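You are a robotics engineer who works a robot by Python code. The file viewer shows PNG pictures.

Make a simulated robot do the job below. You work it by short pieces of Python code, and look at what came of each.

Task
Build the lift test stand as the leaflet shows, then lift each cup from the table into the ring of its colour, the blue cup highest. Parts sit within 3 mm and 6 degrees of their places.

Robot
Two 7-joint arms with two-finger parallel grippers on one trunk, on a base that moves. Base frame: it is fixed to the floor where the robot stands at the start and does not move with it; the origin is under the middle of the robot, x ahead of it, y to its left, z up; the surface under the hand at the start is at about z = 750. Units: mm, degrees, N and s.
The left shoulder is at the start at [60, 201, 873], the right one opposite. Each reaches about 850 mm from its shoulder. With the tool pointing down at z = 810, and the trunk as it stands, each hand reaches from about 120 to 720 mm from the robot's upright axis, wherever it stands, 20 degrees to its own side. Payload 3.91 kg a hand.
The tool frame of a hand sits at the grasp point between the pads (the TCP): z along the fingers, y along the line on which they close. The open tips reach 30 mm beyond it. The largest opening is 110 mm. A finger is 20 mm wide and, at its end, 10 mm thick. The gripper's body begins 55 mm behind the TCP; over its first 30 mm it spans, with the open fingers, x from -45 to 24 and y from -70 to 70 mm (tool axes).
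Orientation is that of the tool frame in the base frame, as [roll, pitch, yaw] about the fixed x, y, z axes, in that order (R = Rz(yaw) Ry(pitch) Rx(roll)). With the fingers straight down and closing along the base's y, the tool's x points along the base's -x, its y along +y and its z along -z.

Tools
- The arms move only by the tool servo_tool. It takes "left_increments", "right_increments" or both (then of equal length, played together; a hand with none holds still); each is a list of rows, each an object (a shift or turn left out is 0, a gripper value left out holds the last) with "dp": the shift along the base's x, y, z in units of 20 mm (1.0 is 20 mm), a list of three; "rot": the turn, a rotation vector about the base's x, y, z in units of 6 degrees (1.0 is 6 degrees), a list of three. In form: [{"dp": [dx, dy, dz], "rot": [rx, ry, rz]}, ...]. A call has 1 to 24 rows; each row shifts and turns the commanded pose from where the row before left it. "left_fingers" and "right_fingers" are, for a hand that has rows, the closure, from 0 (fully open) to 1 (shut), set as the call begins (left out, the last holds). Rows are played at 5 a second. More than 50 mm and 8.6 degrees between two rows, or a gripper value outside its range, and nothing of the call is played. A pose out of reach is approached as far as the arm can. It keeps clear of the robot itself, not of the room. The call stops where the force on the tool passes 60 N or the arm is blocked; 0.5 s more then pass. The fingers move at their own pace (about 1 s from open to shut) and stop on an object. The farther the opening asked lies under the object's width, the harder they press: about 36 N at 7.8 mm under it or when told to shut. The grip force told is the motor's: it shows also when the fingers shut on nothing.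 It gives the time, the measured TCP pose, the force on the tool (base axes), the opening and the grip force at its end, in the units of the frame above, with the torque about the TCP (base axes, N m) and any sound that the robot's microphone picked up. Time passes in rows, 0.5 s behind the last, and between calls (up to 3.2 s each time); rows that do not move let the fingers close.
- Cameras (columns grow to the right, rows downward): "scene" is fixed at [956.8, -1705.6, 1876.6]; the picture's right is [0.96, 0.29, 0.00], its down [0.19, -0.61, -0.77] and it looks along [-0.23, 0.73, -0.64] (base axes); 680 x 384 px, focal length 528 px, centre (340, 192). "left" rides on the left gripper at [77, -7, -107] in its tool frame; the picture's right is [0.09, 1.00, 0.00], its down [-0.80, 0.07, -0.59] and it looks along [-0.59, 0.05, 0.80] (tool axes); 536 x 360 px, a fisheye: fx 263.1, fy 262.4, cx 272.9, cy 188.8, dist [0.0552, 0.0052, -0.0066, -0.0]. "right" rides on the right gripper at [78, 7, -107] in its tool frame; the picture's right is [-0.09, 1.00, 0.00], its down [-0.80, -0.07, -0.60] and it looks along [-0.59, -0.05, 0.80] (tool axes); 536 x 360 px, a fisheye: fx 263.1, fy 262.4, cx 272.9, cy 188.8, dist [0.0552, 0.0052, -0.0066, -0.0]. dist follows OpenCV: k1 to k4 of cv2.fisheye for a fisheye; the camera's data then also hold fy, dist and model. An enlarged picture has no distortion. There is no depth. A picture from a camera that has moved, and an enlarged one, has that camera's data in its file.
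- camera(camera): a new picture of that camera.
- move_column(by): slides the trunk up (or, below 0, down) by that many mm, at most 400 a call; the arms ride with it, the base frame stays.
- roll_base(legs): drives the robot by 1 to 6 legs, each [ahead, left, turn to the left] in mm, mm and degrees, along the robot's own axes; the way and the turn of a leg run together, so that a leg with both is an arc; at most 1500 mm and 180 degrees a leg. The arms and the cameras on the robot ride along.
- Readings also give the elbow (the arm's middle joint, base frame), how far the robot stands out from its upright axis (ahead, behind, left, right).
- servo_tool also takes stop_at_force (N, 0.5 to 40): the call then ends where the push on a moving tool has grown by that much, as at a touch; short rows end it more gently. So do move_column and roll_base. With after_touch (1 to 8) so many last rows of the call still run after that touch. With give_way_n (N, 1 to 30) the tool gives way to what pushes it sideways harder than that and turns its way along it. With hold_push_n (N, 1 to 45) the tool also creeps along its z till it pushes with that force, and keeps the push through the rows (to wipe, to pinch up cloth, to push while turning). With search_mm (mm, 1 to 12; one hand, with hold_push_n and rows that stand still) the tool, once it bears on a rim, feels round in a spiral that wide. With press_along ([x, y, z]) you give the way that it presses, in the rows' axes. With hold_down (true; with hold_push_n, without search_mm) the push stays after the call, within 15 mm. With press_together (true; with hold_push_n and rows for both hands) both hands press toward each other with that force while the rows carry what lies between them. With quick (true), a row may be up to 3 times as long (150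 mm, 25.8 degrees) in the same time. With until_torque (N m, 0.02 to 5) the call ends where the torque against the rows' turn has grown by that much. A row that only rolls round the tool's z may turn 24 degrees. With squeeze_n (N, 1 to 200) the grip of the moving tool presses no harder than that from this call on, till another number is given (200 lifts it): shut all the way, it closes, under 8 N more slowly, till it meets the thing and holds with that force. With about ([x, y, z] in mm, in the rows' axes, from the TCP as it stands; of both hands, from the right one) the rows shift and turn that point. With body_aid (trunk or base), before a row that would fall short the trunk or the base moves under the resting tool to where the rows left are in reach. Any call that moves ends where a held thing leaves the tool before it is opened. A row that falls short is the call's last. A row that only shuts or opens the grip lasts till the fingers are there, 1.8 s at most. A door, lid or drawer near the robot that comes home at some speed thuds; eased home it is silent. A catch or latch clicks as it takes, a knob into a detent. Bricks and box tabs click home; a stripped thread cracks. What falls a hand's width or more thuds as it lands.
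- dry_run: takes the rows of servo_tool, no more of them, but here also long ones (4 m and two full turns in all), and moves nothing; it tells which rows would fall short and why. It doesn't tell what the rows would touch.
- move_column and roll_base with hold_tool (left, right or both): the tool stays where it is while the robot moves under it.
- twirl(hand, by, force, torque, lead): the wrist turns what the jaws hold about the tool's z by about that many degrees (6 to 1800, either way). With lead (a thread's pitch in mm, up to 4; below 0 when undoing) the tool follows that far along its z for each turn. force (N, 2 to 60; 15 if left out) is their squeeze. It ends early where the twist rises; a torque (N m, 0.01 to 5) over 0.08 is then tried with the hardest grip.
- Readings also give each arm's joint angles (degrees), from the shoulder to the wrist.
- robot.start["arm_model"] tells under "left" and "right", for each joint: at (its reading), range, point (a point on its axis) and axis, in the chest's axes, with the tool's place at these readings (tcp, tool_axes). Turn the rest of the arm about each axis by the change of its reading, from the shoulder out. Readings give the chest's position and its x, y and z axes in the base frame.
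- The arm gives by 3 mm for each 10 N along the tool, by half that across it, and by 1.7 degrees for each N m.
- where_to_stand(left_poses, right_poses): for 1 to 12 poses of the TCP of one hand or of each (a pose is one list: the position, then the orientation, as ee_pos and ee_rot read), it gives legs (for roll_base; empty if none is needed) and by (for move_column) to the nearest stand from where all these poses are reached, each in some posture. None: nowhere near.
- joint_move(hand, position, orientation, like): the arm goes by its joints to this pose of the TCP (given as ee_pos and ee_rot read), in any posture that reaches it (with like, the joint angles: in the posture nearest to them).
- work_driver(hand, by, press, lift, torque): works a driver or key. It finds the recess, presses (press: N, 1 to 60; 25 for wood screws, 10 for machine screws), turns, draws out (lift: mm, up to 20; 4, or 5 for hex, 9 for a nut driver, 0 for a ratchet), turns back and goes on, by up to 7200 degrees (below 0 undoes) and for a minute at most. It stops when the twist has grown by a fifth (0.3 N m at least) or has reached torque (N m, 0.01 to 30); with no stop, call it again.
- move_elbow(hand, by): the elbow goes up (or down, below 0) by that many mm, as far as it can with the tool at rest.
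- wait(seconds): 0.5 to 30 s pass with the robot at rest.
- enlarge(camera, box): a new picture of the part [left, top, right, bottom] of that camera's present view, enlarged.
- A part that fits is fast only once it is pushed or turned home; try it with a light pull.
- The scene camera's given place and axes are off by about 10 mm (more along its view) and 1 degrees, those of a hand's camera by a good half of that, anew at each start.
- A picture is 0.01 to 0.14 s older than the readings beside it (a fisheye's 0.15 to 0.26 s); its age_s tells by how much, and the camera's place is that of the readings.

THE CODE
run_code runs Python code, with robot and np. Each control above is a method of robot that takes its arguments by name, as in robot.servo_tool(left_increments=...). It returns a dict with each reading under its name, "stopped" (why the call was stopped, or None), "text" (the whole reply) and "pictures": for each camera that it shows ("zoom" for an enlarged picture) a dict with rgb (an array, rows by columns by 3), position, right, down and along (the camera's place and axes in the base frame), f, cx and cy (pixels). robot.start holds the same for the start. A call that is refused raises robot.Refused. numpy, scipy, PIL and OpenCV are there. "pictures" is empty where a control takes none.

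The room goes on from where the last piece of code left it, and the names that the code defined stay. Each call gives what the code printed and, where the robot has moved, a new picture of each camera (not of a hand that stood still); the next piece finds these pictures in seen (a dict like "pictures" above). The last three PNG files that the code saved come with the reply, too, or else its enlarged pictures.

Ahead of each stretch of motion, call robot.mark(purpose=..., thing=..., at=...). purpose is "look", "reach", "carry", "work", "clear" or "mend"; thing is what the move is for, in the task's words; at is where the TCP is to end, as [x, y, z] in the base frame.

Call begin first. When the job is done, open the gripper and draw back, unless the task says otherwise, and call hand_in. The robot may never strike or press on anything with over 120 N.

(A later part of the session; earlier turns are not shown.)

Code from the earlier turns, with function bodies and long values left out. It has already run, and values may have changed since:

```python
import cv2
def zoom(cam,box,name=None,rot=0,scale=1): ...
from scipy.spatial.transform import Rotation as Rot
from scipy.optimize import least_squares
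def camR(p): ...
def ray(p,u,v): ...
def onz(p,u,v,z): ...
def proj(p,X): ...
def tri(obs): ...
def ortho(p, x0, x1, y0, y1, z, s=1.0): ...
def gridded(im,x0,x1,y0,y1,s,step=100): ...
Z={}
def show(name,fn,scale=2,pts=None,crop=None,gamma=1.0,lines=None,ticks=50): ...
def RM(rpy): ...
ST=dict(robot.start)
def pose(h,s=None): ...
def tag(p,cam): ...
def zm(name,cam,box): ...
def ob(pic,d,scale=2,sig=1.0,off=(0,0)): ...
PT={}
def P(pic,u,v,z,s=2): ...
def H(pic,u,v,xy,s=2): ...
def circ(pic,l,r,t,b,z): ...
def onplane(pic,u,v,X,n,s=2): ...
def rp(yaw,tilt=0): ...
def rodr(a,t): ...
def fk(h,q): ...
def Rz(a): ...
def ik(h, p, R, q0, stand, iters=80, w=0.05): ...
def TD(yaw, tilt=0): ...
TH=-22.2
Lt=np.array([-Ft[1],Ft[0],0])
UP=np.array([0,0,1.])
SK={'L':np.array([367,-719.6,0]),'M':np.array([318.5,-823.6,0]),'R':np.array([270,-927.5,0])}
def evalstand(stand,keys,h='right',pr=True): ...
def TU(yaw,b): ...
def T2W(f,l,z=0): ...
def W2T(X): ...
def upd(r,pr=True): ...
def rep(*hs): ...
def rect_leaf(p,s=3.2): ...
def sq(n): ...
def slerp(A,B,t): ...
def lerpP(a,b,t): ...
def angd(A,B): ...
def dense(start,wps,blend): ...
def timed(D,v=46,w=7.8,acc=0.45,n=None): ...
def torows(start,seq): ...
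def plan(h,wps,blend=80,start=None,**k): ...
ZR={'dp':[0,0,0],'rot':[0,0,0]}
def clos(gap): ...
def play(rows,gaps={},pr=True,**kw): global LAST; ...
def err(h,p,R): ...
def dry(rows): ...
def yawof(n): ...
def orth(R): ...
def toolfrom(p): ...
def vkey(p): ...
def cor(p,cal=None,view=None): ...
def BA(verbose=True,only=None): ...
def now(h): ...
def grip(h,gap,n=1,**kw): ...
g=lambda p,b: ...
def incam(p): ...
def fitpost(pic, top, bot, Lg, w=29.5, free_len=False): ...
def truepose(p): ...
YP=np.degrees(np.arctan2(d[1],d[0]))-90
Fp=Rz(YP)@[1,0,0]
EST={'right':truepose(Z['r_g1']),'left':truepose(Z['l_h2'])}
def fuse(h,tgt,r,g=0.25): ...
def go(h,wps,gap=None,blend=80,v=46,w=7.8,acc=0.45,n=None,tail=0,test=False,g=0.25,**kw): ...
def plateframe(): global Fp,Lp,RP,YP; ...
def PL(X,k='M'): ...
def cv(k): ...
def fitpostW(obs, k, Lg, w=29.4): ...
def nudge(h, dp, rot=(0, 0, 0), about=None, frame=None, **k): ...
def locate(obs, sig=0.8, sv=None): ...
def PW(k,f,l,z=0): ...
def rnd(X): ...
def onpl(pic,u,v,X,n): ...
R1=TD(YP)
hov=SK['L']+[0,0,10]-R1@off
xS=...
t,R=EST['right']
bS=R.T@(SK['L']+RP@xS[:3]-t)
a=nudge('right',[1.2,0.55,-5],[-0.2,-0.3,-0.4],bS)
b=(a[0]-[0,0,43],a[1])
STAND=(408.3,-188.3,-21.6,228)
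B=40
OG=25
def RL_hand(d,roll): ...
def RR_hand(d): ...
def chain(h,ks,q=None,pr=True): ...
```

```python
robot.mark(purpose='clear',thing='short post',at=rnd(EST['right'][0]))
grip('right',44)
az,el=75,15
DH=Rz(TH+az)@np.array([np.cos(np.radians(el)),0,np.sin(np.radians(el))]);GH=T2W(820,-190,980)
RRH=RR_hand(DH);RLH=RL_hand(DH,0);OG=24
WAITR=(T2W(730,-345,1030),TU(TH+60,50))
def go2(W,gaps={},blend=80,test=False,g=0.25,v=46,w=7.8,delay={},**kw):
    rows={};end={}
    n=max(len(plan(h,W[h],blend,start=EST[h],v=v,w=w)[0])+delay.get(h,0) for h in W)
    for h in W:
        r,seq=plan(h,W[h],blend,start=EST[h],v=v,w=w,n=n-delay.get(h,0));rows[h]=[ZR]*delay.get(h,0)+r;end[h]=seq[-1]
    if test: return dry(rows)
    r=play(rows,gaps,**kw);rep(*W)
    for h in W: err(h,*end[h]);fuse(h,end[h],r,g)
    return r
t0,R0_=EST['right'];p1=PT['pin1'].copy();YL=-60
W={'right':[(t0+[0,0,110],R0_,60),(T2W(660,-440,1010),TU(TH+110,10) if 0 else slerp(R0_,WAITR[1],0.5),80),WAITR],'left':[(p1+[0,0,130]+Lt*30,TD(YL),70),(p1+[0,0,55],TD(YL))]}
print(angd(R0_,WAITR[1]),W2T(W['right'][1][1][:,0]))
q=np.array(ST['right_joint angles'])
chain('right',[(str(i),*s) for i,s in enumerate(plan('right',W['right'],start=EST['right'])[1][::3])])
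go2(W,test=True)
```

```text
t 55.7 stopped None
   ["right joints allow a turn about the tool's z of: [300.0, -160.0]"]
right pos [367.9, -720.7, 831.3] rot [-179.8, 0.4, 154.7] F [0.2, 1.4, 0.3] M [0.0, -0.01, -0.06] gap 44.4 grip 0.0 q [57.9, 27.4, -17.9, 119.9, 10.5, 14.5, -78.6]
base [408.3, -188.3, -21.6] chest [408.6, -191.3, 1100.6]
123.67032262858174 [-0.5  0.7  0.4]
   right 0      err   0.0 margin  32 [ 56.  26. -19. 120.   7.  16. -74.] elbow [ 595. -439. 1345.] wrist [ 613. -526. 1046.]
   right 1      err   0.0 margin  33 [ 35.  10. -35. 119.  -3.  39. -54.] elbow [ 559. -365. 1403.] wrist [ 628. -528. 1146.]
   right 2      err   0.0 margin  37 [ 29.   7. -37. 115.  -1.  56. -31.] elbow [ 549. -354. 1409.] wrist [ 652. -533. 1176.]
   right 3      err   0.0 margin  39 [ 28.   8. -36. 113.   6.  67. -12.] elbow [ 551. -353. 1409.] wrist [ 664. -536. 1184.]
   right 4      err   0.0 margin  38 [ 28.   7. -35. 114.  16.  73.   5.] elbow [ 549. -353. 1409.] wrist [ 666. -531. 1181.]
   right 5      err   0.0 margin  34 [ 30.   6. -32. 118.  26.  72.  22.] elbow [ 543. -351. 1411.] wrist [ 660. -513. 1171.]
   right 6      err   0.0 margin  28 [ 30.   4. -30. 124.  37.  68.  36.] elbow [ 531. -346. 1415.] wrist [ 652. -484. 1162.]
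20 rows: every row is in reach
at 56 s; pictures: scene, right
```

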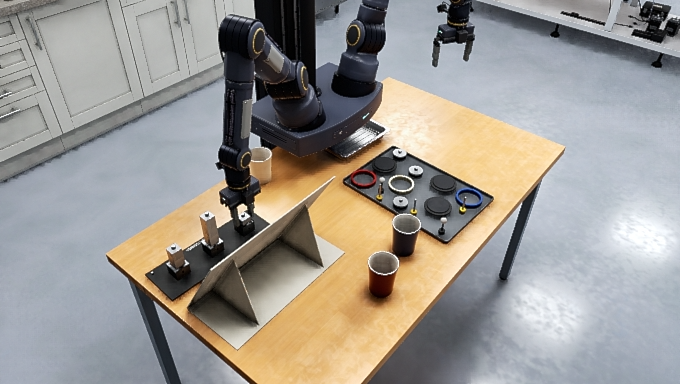

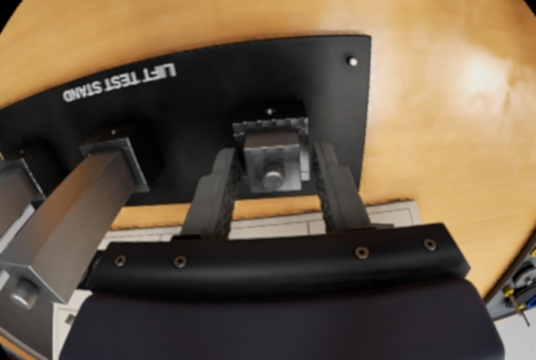

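```python
robot.mark(purpose='reach',thing='first pin',at=rnd(p1+[0,0,4]))
go2(W,{'left':24})
```

```text
t 60.8 stopped None
   ["left joints allow a turn about the tool's z of: [220.0, -200.0]", "right joints allow a turn about the tool's z of: [130.0, -210.0]"]
right pos [545.8, -595.3, 1028.2] rot [179.9, -49.6, 37.5] F [0.5, 0.8, 0.2] M [-0.02, 0.0, 0.03] gap 44.4 grip 0.1 q [27.1, 2.7, -32.2, 126.0, 37.6, 66.3, 37.0]
left pos [716.5, -457.3, 872.9] rot [179.9, 0.1, 120.1] F [0.3, -0.2, -1.5] M [0.03, -0.02, 0.0] gap 24.4 grip 0.1 q [-44.8, 64.9, -1.9, 88.6, -19.2, 42.0, 21.5]
base [408.3, -188.3, -21.6] chest [409.0, -192.6, 1100.6]
  err [ 0.3 -0.1 -1.8] [-0.3, 0.28, -0.38]
  err [ 0.4 -0.6  0.2] [-0.04, -0.14, 0.1]
at 61 s; pictures: scene, right, left
```

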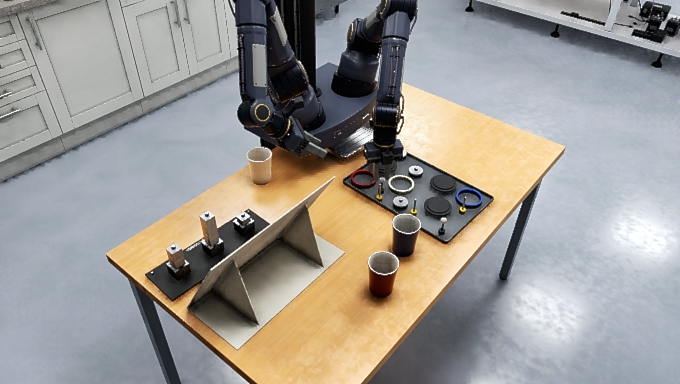

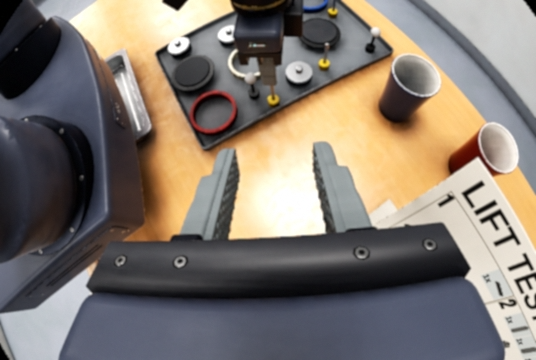

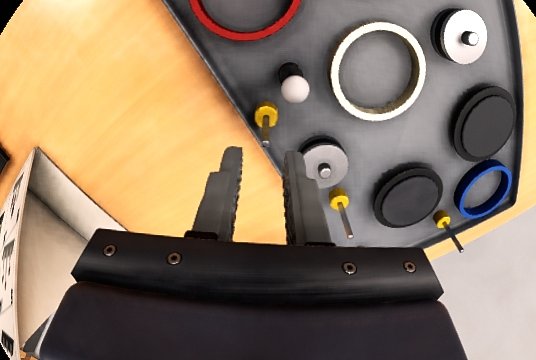

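```python
print(now('left')[0],now('right')[0])
zm('l_p1','left',[170,0,410,200]);show('l_p1','a.png',2,gamma=0.7)
zm('s_a10','scene',[135,200,275,296]);show('s_a10','c.png',2,gamma=0.7)
```

```text
[ 718.3 -457.8  873. ] [ 545.9 -594.5 1027.3]
at 61 s; pictures: a.png, c.png
```

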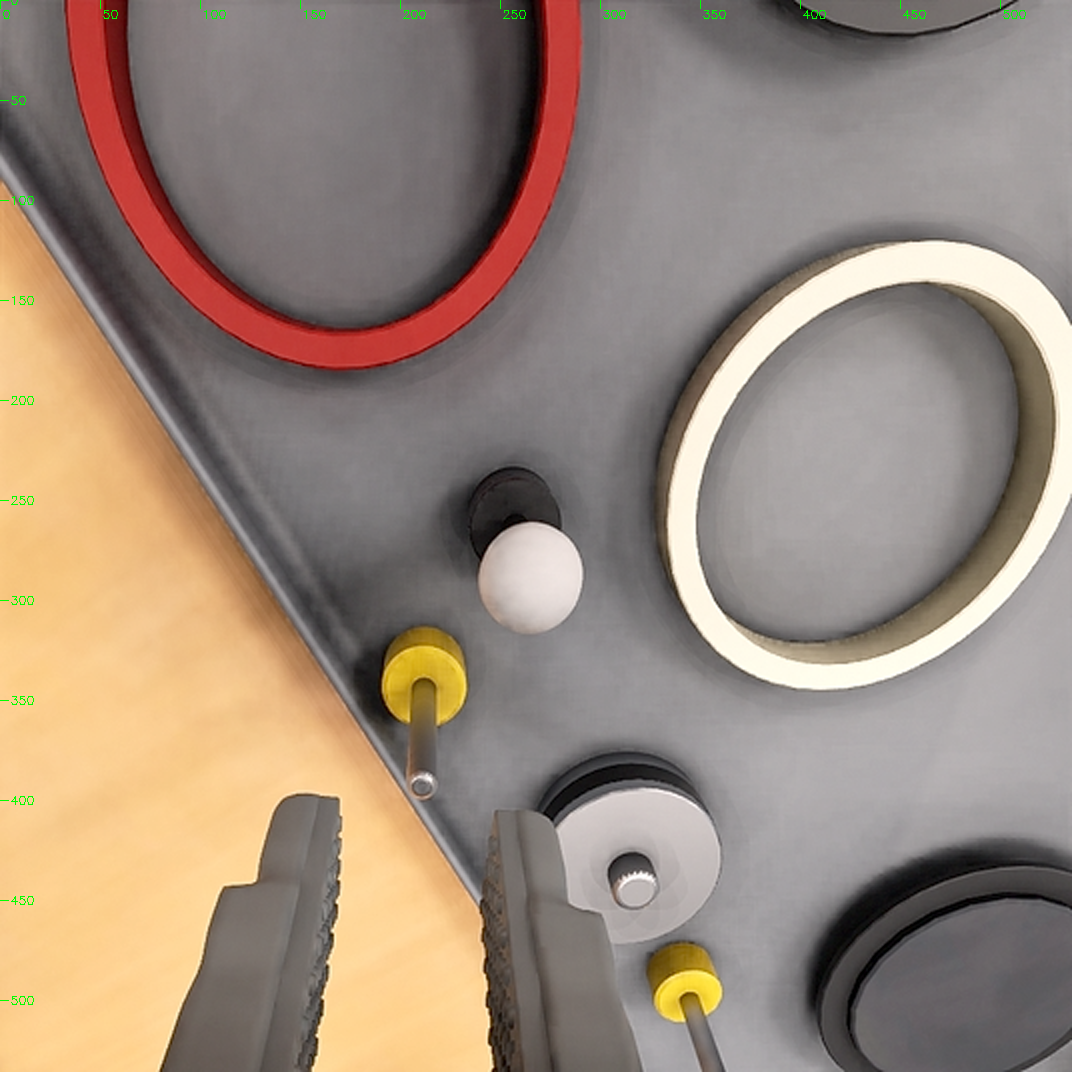

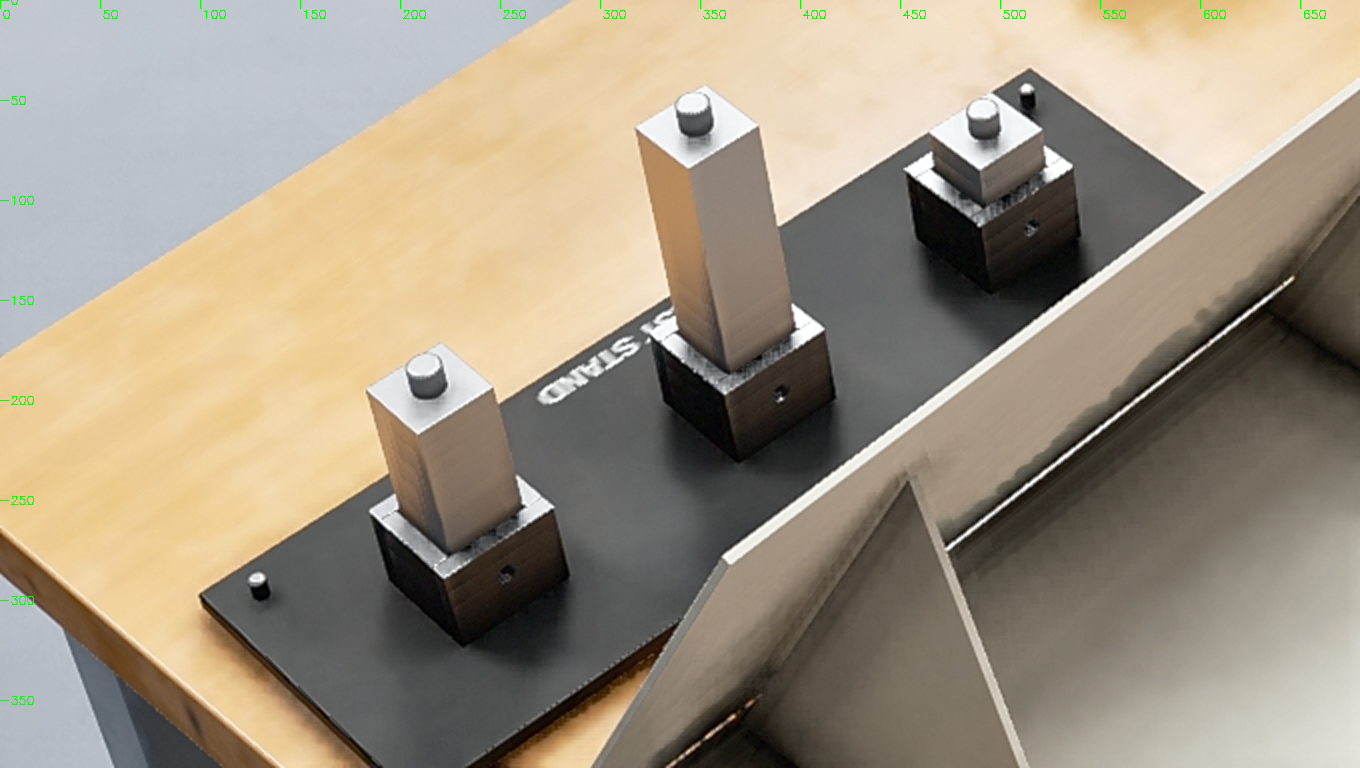

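```python
zm('l_p2','left',[320,10,490,260]);show('l_p2','a.png',2,gamma=0.7)
zm('r_p2','right',[160,0,390,130]);show('r_p2','b.png',2,gamma=0.7)
```

```text
at 61 s; pictures: a.png, b.png
```

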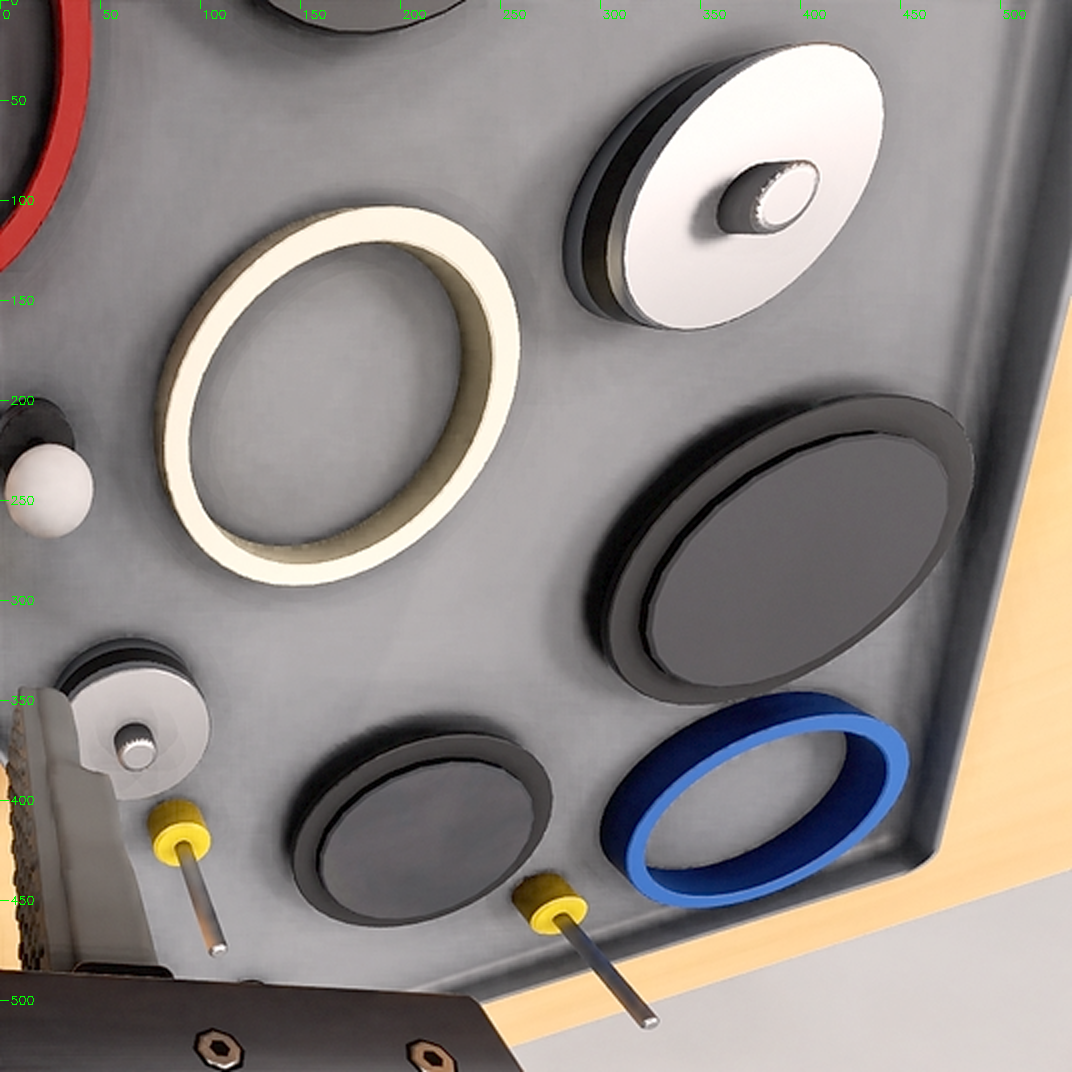

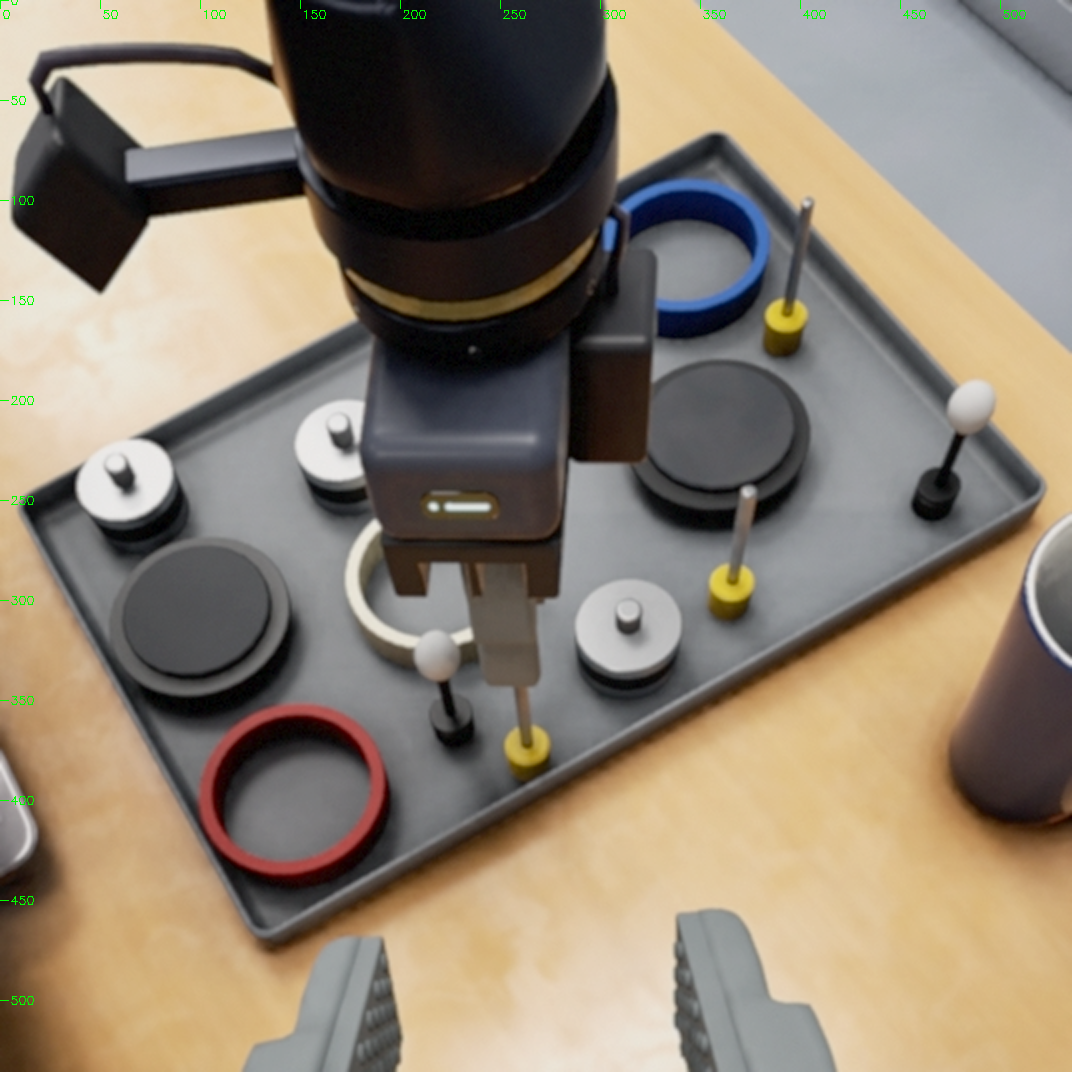

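```python
ob('l_p1',dict(pin1=(422,786),ball1=(530,577),cellC=(634,891)),sig=0.8)
ob('l_p2',dict(cellB=(788,196),pin2=(218,951),pin3=(651,1023)),sig=0.8)
ob('r_p2',dict(cellA=(117,463),cellB=(338,423),cellC=(628,608),ball1=(436,656),ball2=(972,407),pin2=(749,491),pin3=(808,202)),sig=0.8)
BA(only=['pin1','pin2','pin3','ball1','ball2','cellA','cellB','cellC']);plateframe()
EST['left']=truepose(Z['l_p1']);EST['right']=truepose(Z['r_p2']);p1=PT['pin1'].copy();print(EST['left'][0],EST['right'][0])
print('floor',H('r_p2',729,603,PT['pin2']),H('r_p2',732,579,PT['pin2']))
go('left',[(p1+[0,0,30],TD(YL)),(p1+[0,0,4],TD(YL))],blend=15,v=25,g=0.2)
grip('left',0)
```

```text
scene [-8.01, 7.01, -13.28, -0.65, 0.66, -0.81] [2.71, 2.12, 1.41, 0.07, 0.09, 0.06]
left [3.62, -3.24, -2.81, -0.1, 0.7, 0.11] [0.4, 0.41, 0.52, 0.11, 0.1, 0.09]
right [-0.56, -1.2, -0.52, 0.17, -0.29, -0.04] [0.31, 0.34, 0.43, 0.09, 0.08, 0.07]
rms 0.4851784590825949
left [ 365.9  -57.7 1188.6] [0.02, -0.19, -0.12, 0.01, -0.03, -0.03]
left [ 673.3 -393.8  979.4] [-2.15, 0.32, -0.47, -0.0, 0.02, 0.02]
left [ 725.8 -376.6 1417.9] [-0.01, -0.43, 0.16, 0.0, 0.04, -0.02]
left [ 788.8   -6.7 1206.6] [0.08, -0.3, -0.02, -0.01, -0.01, 0.03]
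right [ 198.8 -887.1 1011.7] [-0.35, 0.05, 1.35, 0.11, 0.05, -0.09]
right [ 227.4 -407.1 1133.5] [-0.03, -0.59, 0.3, -0.06, -0.01, -0.04]
right [ 360.7 -756.6 1054.4] [0.14, 0.56, -0.71, 0.02, -0.01, 0.01]
right [ 468.9 -651.9 1365.8] [-0.33, -0.32, -0.8, 0.03, 0.01, 0.02]
right [ 524.7 -619.1 1155.5] [-0.17, -0.57, 0.07, -0.03, -0.01, 0.02]
right [ 777.5 -355.1  997. ] [0.15, 0.95, 0.19, 0.03, -0.01, -0.02]
right [ 780.  -359.2 1072.2] [0.07, -0.02, -0.1, -0.05, -0.04, 0.01]
right [ 892.6 -452.3 1010. ] [0.83, 0.75, 0.86, -0.02, -0.03, 0.05]
ball1 [ 712.7 -416.5  805.1] [0.5 0.4 0.6]
ball2 [ 931.3 -542.9  805. ] [0.6 0.6 0.6]
cellA [ 729.4 -210.3  784.1] [0.6 0.6 0.7]
cellB [ 802.5 -290.4  784.1] [0.5 0.5 0.7]
cellC [ 786.8 -464.   784.2] [0.5 0.5 0.6]
pin1 [ 716.6 -456.7  818. ] [0.4 0.4 0.6]
pin2 [ 835.2 -489.7  817.9] [0.5 0.5 0.6]
pin3 [ 979.  -432.1  817.9] [0.7 0.5 0.6]
  res r_g2 Sfl [-2.2  0.2]
plate -25.23 229.91 [ 317.5 -824.6  795.2]
[ 716.2 -457.5  872.5] [ 545.7 -595.  1027.3]
floor [ 835.1 -489.4  754.4] [ 834.8 -488.8  769.7]
t 62.2 stopped None
   ["left joints allow a turn about the tool's z of: [220.0, -200.0]"]
left pos [716.1, -456.0, 820.5] rot [179.8, -0.3, 120.1] F [-0.1, -0.4, 0.7] M [0.0, 0.02, 0.01] gap 24.4 grip 0.1 q [-44.0, 71.9, -3.0, 86.9, -19.9, 37.1, 22.0]
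base [408.3, -188.3, -21.6] chest [409.0, -192.7, 1100.6]
  err [-0.5  0.7 -1.5] [0.36, -0.02, 0.1]
t 63.0 stopped None
   ["left joints allow a turn about the tool's z of: [220.0, -200.0]"]
left pos [715.3, -455.8, 820.1] rot [179.8, -0.5, 119.6] F [0.0, -0.1, -0.1] M [0.03, 0.0, 0.01] gap 5.2 grip 36.0 q [-44.0, 71.9, -2.9, 86.8, -20.0, 37.3, 21.7]
base [408.3, -188.3, -21.6] chest [409.0, -192.7, 1100.5]
at 63 s; pictures: scene, left
```

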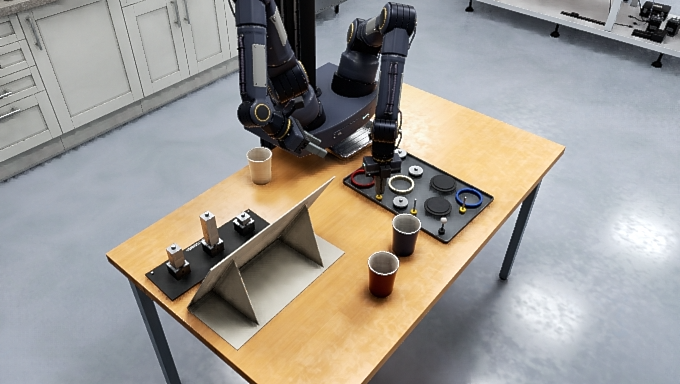

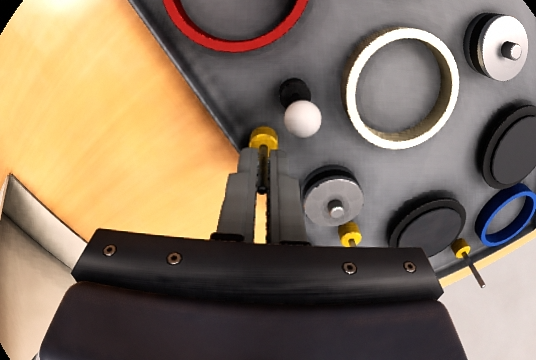

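```python
EST['left']=lerpP(EST['left'],lerpP(pose('left'),now('left'),0.5),0.6);t0,R0_=EST['left']
gL=R0_.T@(np.array([p1[0],p1[1],753.4+3.5])-t0);gL[1]=0;print(gL)
HOL=(GH-RLH@gL,RLH);HOR=(GH-RRH[:,2]*OG,RRH);PRER=(HOR[0]-RRH[:,2]*40,RRH)
W={'left':[(t0+[0,0,105],R0_,50),HOL],'right':[PRER]}
go2(W,test=True)
robot.mark(purpose='carry',thing='first pin',at=rnd(HOL[0]))
go2(W,{'right':40})
```

```text
[-0.9  0.  64. ]
14 rows: every row is in reach
t 66.6 stopped None
   ["left joints allow a turn about the tool's z of: [220.0, -230.0]", "right joints allow a turn about the tool's z of: [140.0, -220.0]"]
left pos [723.6, -434.3, 997.9] rot [-105.0, 0.0, 142.8] F [-0.7, 0.2, 0.1] M [0.02, -0.01, 0.03] gap 5.2 grip 36.5 q [21.5, 68.4, 49.1, 104.7, 18.7, 31.8, -21.9]
right pos [656.0, -526.6, 1016.2] rot [-179.3, -54.7, 52.1] F [-0.4, 0.1, -0.3] M [0.0, 0.02, 0.02] gap 40.1 grip 0.0 q [15.2, 15.3, -19.7, 123.5, 46.9, 61.2, 38.2]
base [408.3, -188.3, -21.6] chest [409.7, -191.6, 1101.7]
  err [-0.5  1.7  1.3] [0.0, 0.0, 0.0]
  err [ 0.3  0.9 -0.5] [0.01, 0.5, -0.13]
at 67 s; pictures: scene, right, left
```

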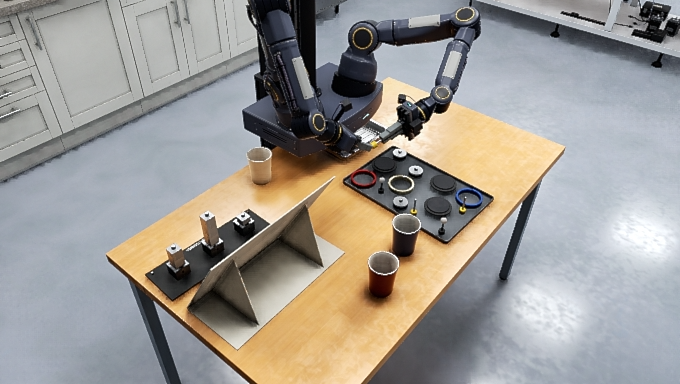

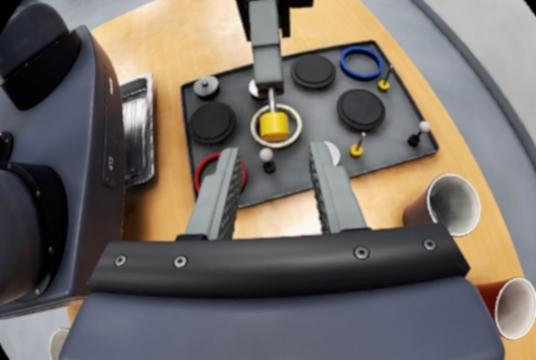

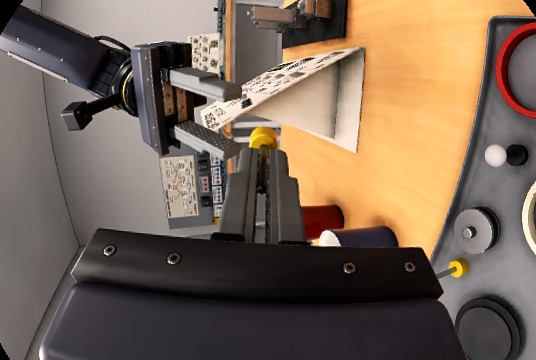

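```python
print(now('left')[0],now('right')[0])
zm('r_o1','right',[222,70,332,180]);show('r_o1','a.png',2,gamma=0.8)
zm('l_o1','left',[205,85,305,185]);show('l_o1','b.png',2,gamma=0.8)
zm('s_o1','scene',[325,115,439,179]);show('s_o1','c.png',2,gamma=0.7)
```

```text
[ 725.6 -435.1  996.6] [ 656.  -526.6 1017.1]
at 67 s; pictures: a.png, b.png, c.png
```

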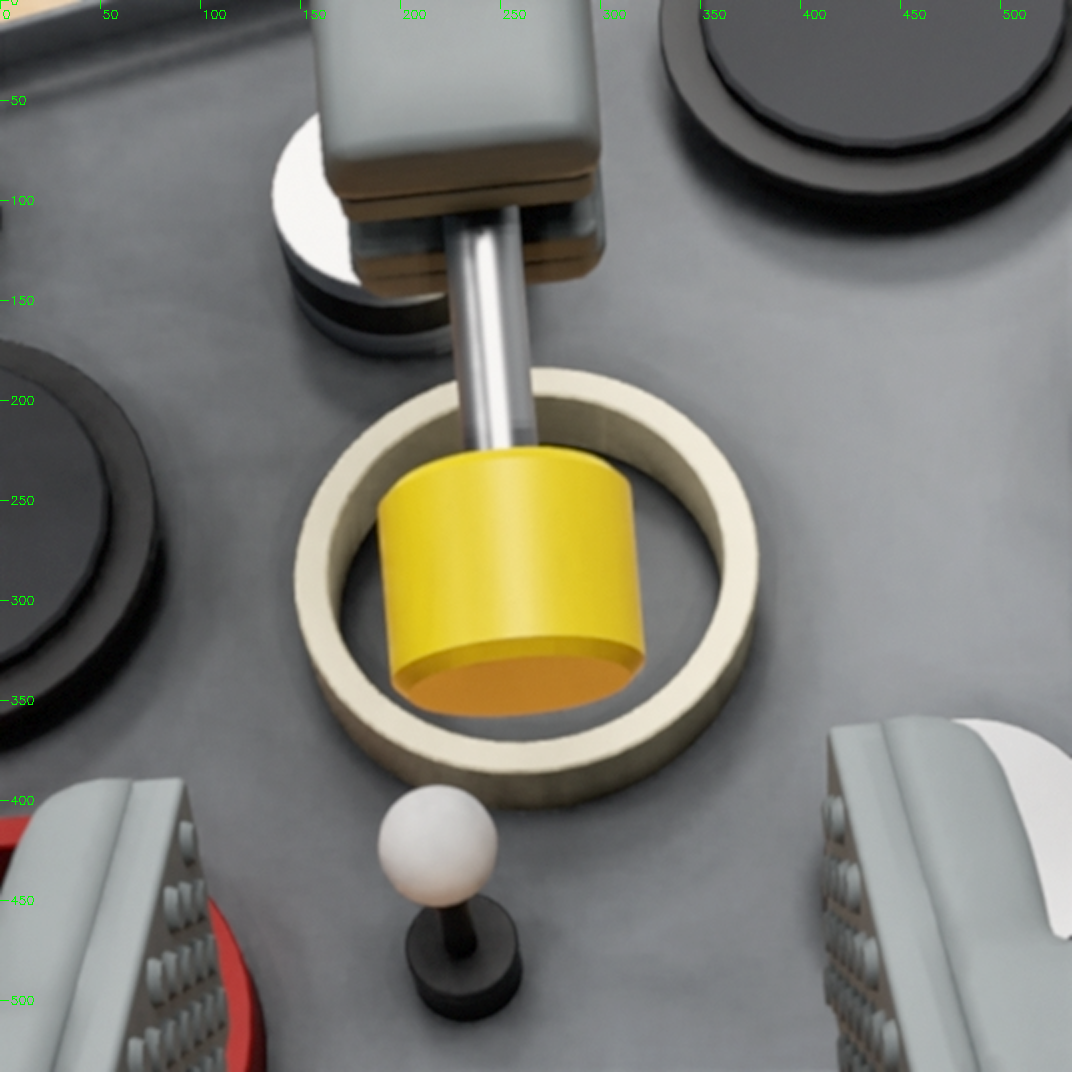

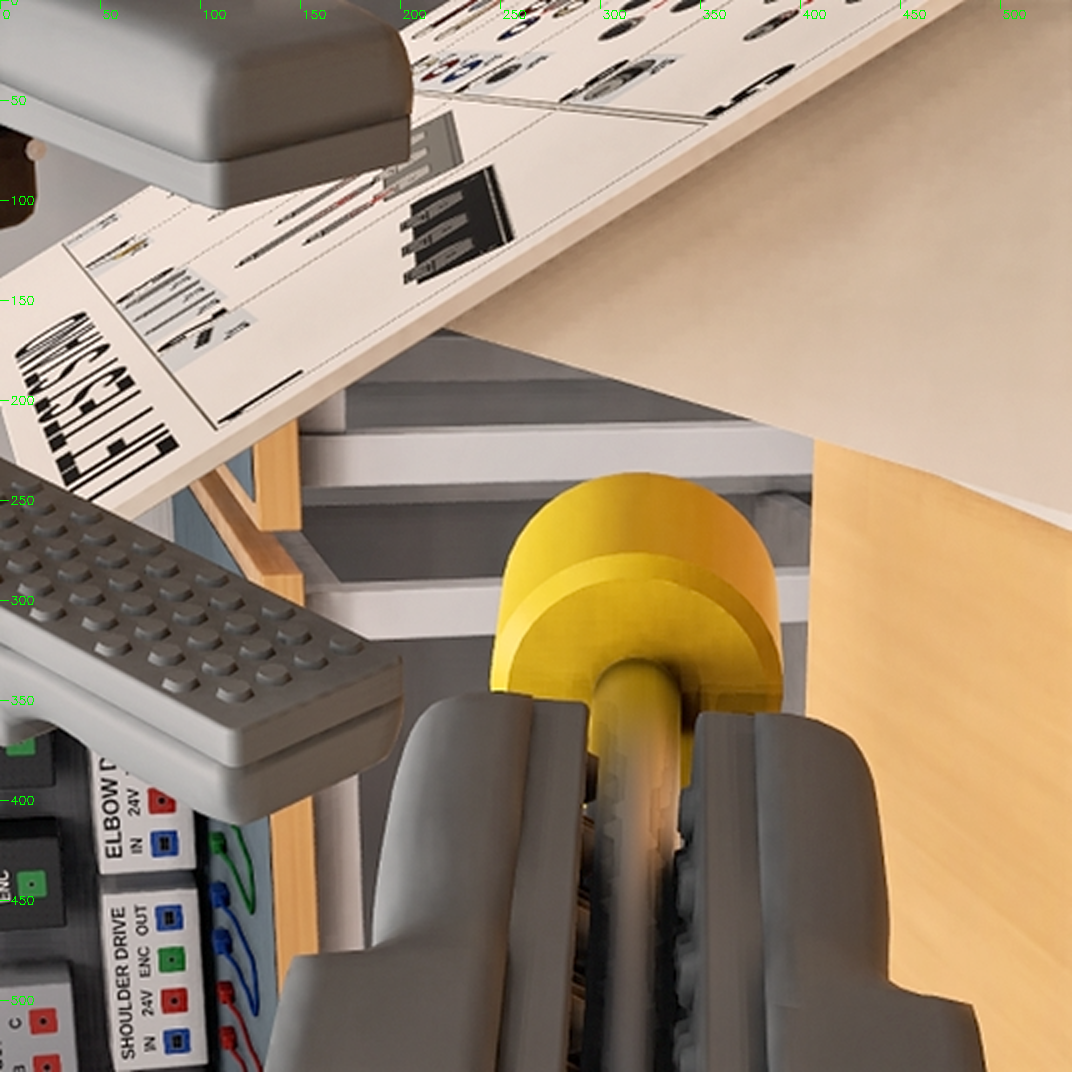

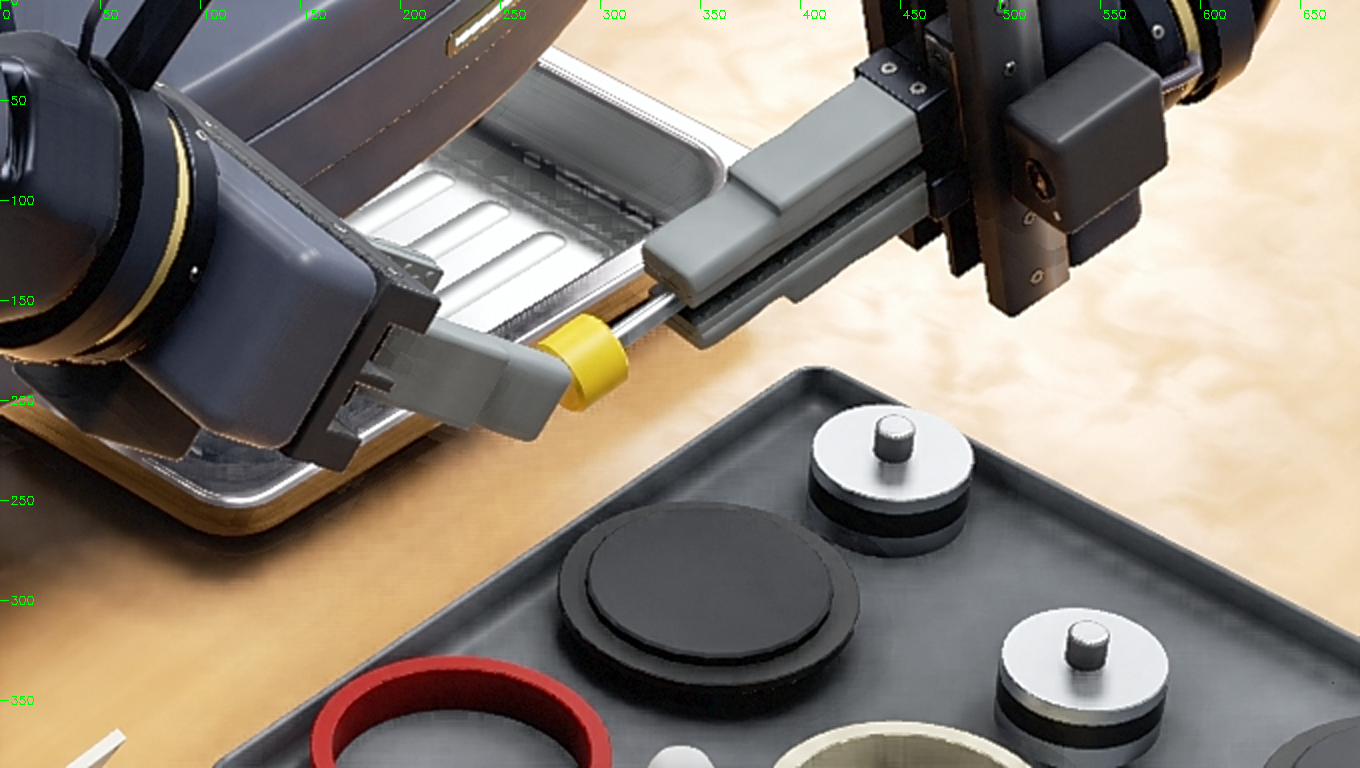

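```python
from scipy.spatial import ConvexHull
def basis(d):
    a=np.cross(d,[0.3,0.5,0.81]);a/=np.linalg.norm(a);return a,np.cross(d,a)
ANG=np.linspace(0,2*np.pi,72,endpoint=False)
def ring3(X,d,r,ang=ANG):
    a,b=basis(d);return X+r*(np.cos(ang)[:,None]*a+np.sin(ang)[:,None]*b)
def body(X,d,prof): return np.vstack([ring3(X+d*s,d,r) for s,r in prof])
def hull(cam,pts):
    uv=proj(cam,pts);h=ConvexHull(uv);return h.equations,uv[h.vertices]
def hdist(cam,pts,uv):
    E,_=hull(cam,pts);return (uv@E[:,:2].T+E[:,2]).max(1)
def contour(pic,score,seed,step=6):
    s=score(Z[pic]['rgb'].astype(np.float32));s=cv2.resize(s,None,fx=4,fy=4,interpolation=cv2.INTER_LINEAR)
    cs,_=cv2.findContours((s>0).astype(np.uint8),cv2.RETR_EXTERNAL,cv2.CHAIN_APPROX_NONE)
    cs=[c for c in cs if len(c)>60];c=max(cs,key=lambda c:cv2.pointPolygonTest(c,(float(seed[0]*2),float(seed[1]*2)),True))
    return (c[::step,0]+0.5)/4
yel=lambda im:0.42*im[...,0]-im[...,2]-3
HEAD=lambda r=10,L=16,c=1.2:[(0,r-c),(c,r),(L-c,r),(L,r-c)]
SHAFT=lambda r=2.9,L=64.5:[(16,r),(L-1,r),(L,r-1)]
def moved(cam,d,about):
    q=dict(cam);dR=Rot.from_rotvec(np.radians(d[3:])).as_matrix();q['position']=about+d[:3]+dR@(cam['position']-about)
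    for k in('right','down','along'): q[k]=dR@cam[k]
    return q
def toframe(cam,t,R):
    q=dict(cam);q['position']=R.T@(cam['position']-t)
    for k in('right','down','along'): q[k]=R.T@cam[k]
    return q
DT=np.array([np.cos(np.radians(B)),0,np.sin(np.radians(B))])
def dirof(a,b): return Rot.from_rotvec(np.radians(a*np.array([0,1,0])+b*np.cross(DT,[0,1,0]))).apply(DT)
cR=contour('r_o1',yel,(510,580));cL=contour('l_o1',yel,(640,520));cL=cL[cL[:,1]<340]
tR,RR=toolfrom(Z['r_o1']);camr=incam(Z['r_o1']);caml=toframe(cor(Z['l_o1']),tR,RR);tl,Rl=toolfrom(Z['l_o1']);tl=RR.T@(tl-tR);Rl=RR.T@Rl
shr=np.array([(447,260),(463,440),(524,260),(538,435)])/2
def f(x):
    X=x[:3];d=dirof(x[3],x[4]);cl=moved(caml,x[5:11],tl);hd=body(X,d,HEAD(x[11],x[12]))
    dR=Rot.from_rotvec(np.radians(x[8:11])).as_matrix();yl=(dR@Rl)[:,1];o=tl+x[5:8]
    g=ST['right_finger_gap']/2+0.7
    return np.concatenate([hdist(camr,hd,cR)/3,hdist(cl,hd,cL)/3,hdist(camr,body(X,d,SHAFT()),shr)/.7,((proj(cl,[[10,g,30],[-10,g,30]])-np.array([(232,733),(401,657)])/2)/4).ravel(),x[5:11]/[1.1,1.1,1.1,.17,.17,.17],[(x[11]-10)/.15,(x[12]-16)/.5,(X+d*45-o)@yl/.2,d@yl/.004]])
s=least_squares(f,[0,0,64,0,0,0,0,0,0,0,0,10,16],loss='soft_l1');x=s.x;print(np.round(x,2).tolist(),np.round(s.fun[-18:],1).tolist())
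Xp,dp_=x[:3],dirof(x[3],x[4]);print('G in right tool',Xp+dp_*3.5)
show('r_o1','a.png',1.5,pts=cR[::4],lines=[hull(camr,body(Xp,dp_,HEAD(x[11],x[12])))[1],hull(camr,body(Xp,dp_,SHAFT()))[1]])
show('l_o1','b.png',1.5,pts=cL[::4],lines=[hull(moved(caml,x[5:11],tl),body(Xp,dp_,HEAD(x[11],x[12])))[1]])
```

```text
[-0.93, 0.14, 62.16, 0.07, -0.56, 1.59, -1.34, -0.05, -0.0, 0.04, 0.01, 9.83, 16.05] [0.8, -0.8, 1.4, 1.6, -0.3, 0.1, 0.8, -0.1, 1.4, -1.2, -0.0, -0.0, 0.3, 0.1, -1.2, 0.1, -0.7, 0.4]
G in right tool [ 1.8  0.1 64.4]
at 67 s; pictures: a.png, b.png
```

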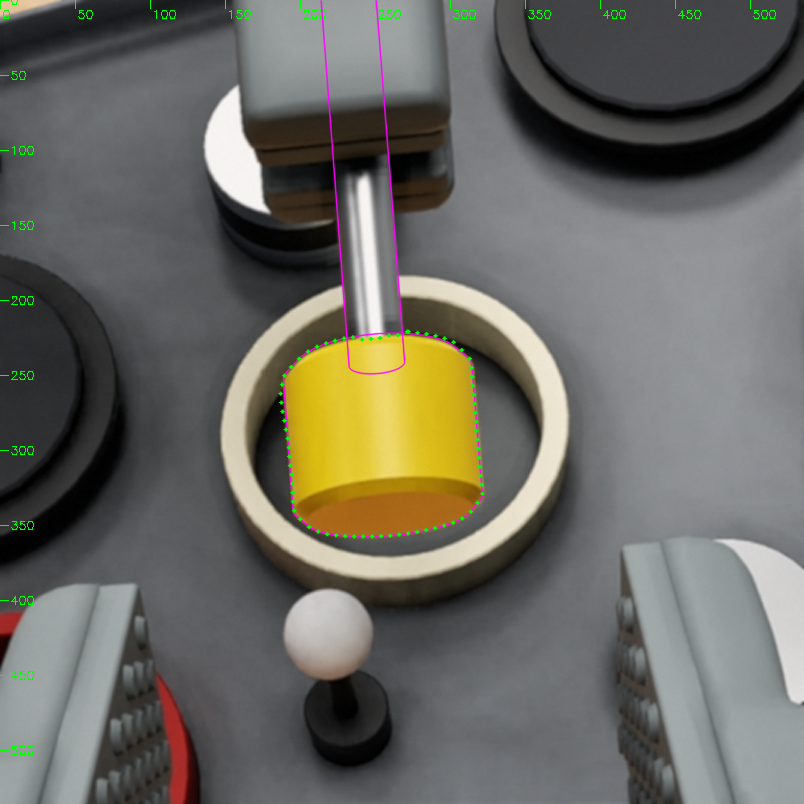

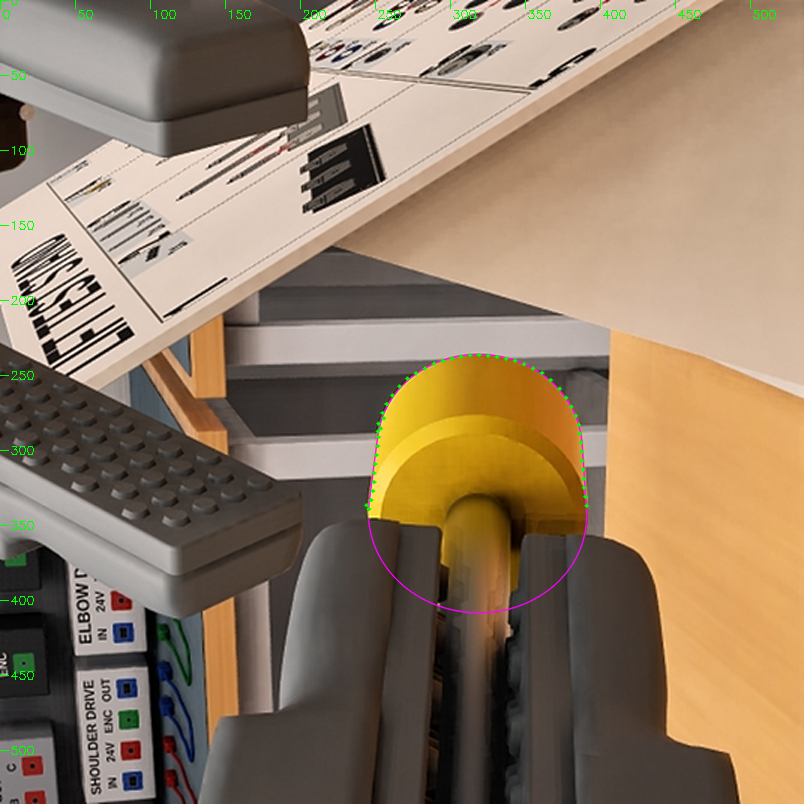

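```python
t,R=EST['right'];tg=(t+R@np.array([1.8,0.1,40.4]),R)
robot.mark(purpose='reach',thing='first pin',at=rnd(tg[0]))
go('right',[tg],v=20,g=0)
grip('right',0);rep('left')
```

```text
t 67.9 stopped None
   ["right joints allow a turn about the tool's z of: [140.0, -320.0]"]
right pos [675.6, -499.2, 996.9] rot [-179.2, -54.7, 52.0] F [0.8, 0.1, -0.2] M [0.07, -0.03, 0.02] gap 40.1 grip 0.0 q [13.3, 19.7, -16.6, 125.9, 53.2, 54.9, 34.6]
base [408.2, -188.3, -21.6] chest [409.9, -191.6, 1101.7]
  err [-0.9  1.   2.1] [0.04, 0.42, -0.11]
t 68.9 stopped None
   ["right joints allow a turn about the tool's z of: [140.0, -320.0]"]
right pos [676.0, -499.1, 997.1] rot [-179.6, -55.2, 52.4] F [0.4, -0.1, -1.3] M [0.05, 0.02, 0.03] gap 18.6 grip 36.0 q [13.6, 19.8, -16.5, 125.9, 53.6, 55.1, 34.0]
base [408.3, -188.3, -21.6] chest [409.8, -191.6, 1101.7]
left pos [723.4, -434.3, 997.9] rot [-105.0, 0.1, 142.8] F [0.4, -0.1, -0.3] M [-0.03, -0.03, -0.04] gap 5.2 grip 36.1 q [21.5, 68.4, 49.1, 104.7, 18.7, 31.8, -21.9]
base [408.3, -188.3, -21.6] chest [409.8, -191.6, 1101.7]
at 69 s; pictures: scene, right
```

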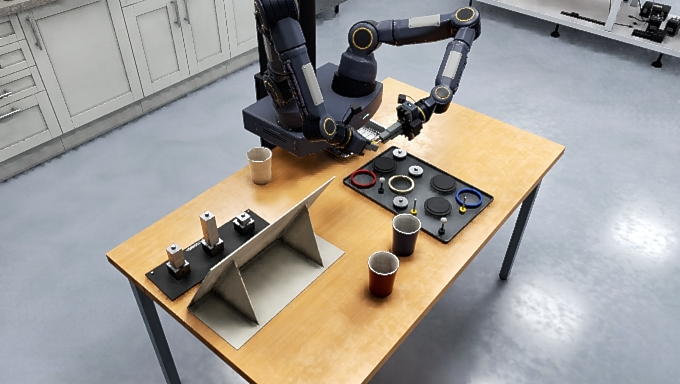

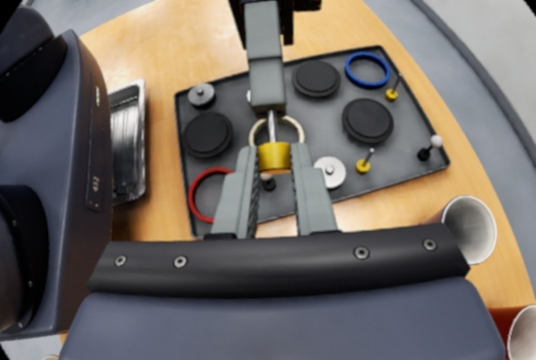

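```python
print(now('left')[0],now('right')[0])
zm('r_o2','right',[222,70,332,180]);show('r_o2','a.png',2,gamma=0.8)
zm('l_o2','left',[205,85,305,185]);show('l_o2','b.png',1.5,gamma=0.8)
zm('s_o2','scene',[325,115,439,179]);show('s_o2','c.png',2,gamma=0.7)
```

```text
[ 725.4 -435.   996.6] [ 676.1 -498.8  996.1]
at 69 s; pictures: a.png, b.png, c.png
```

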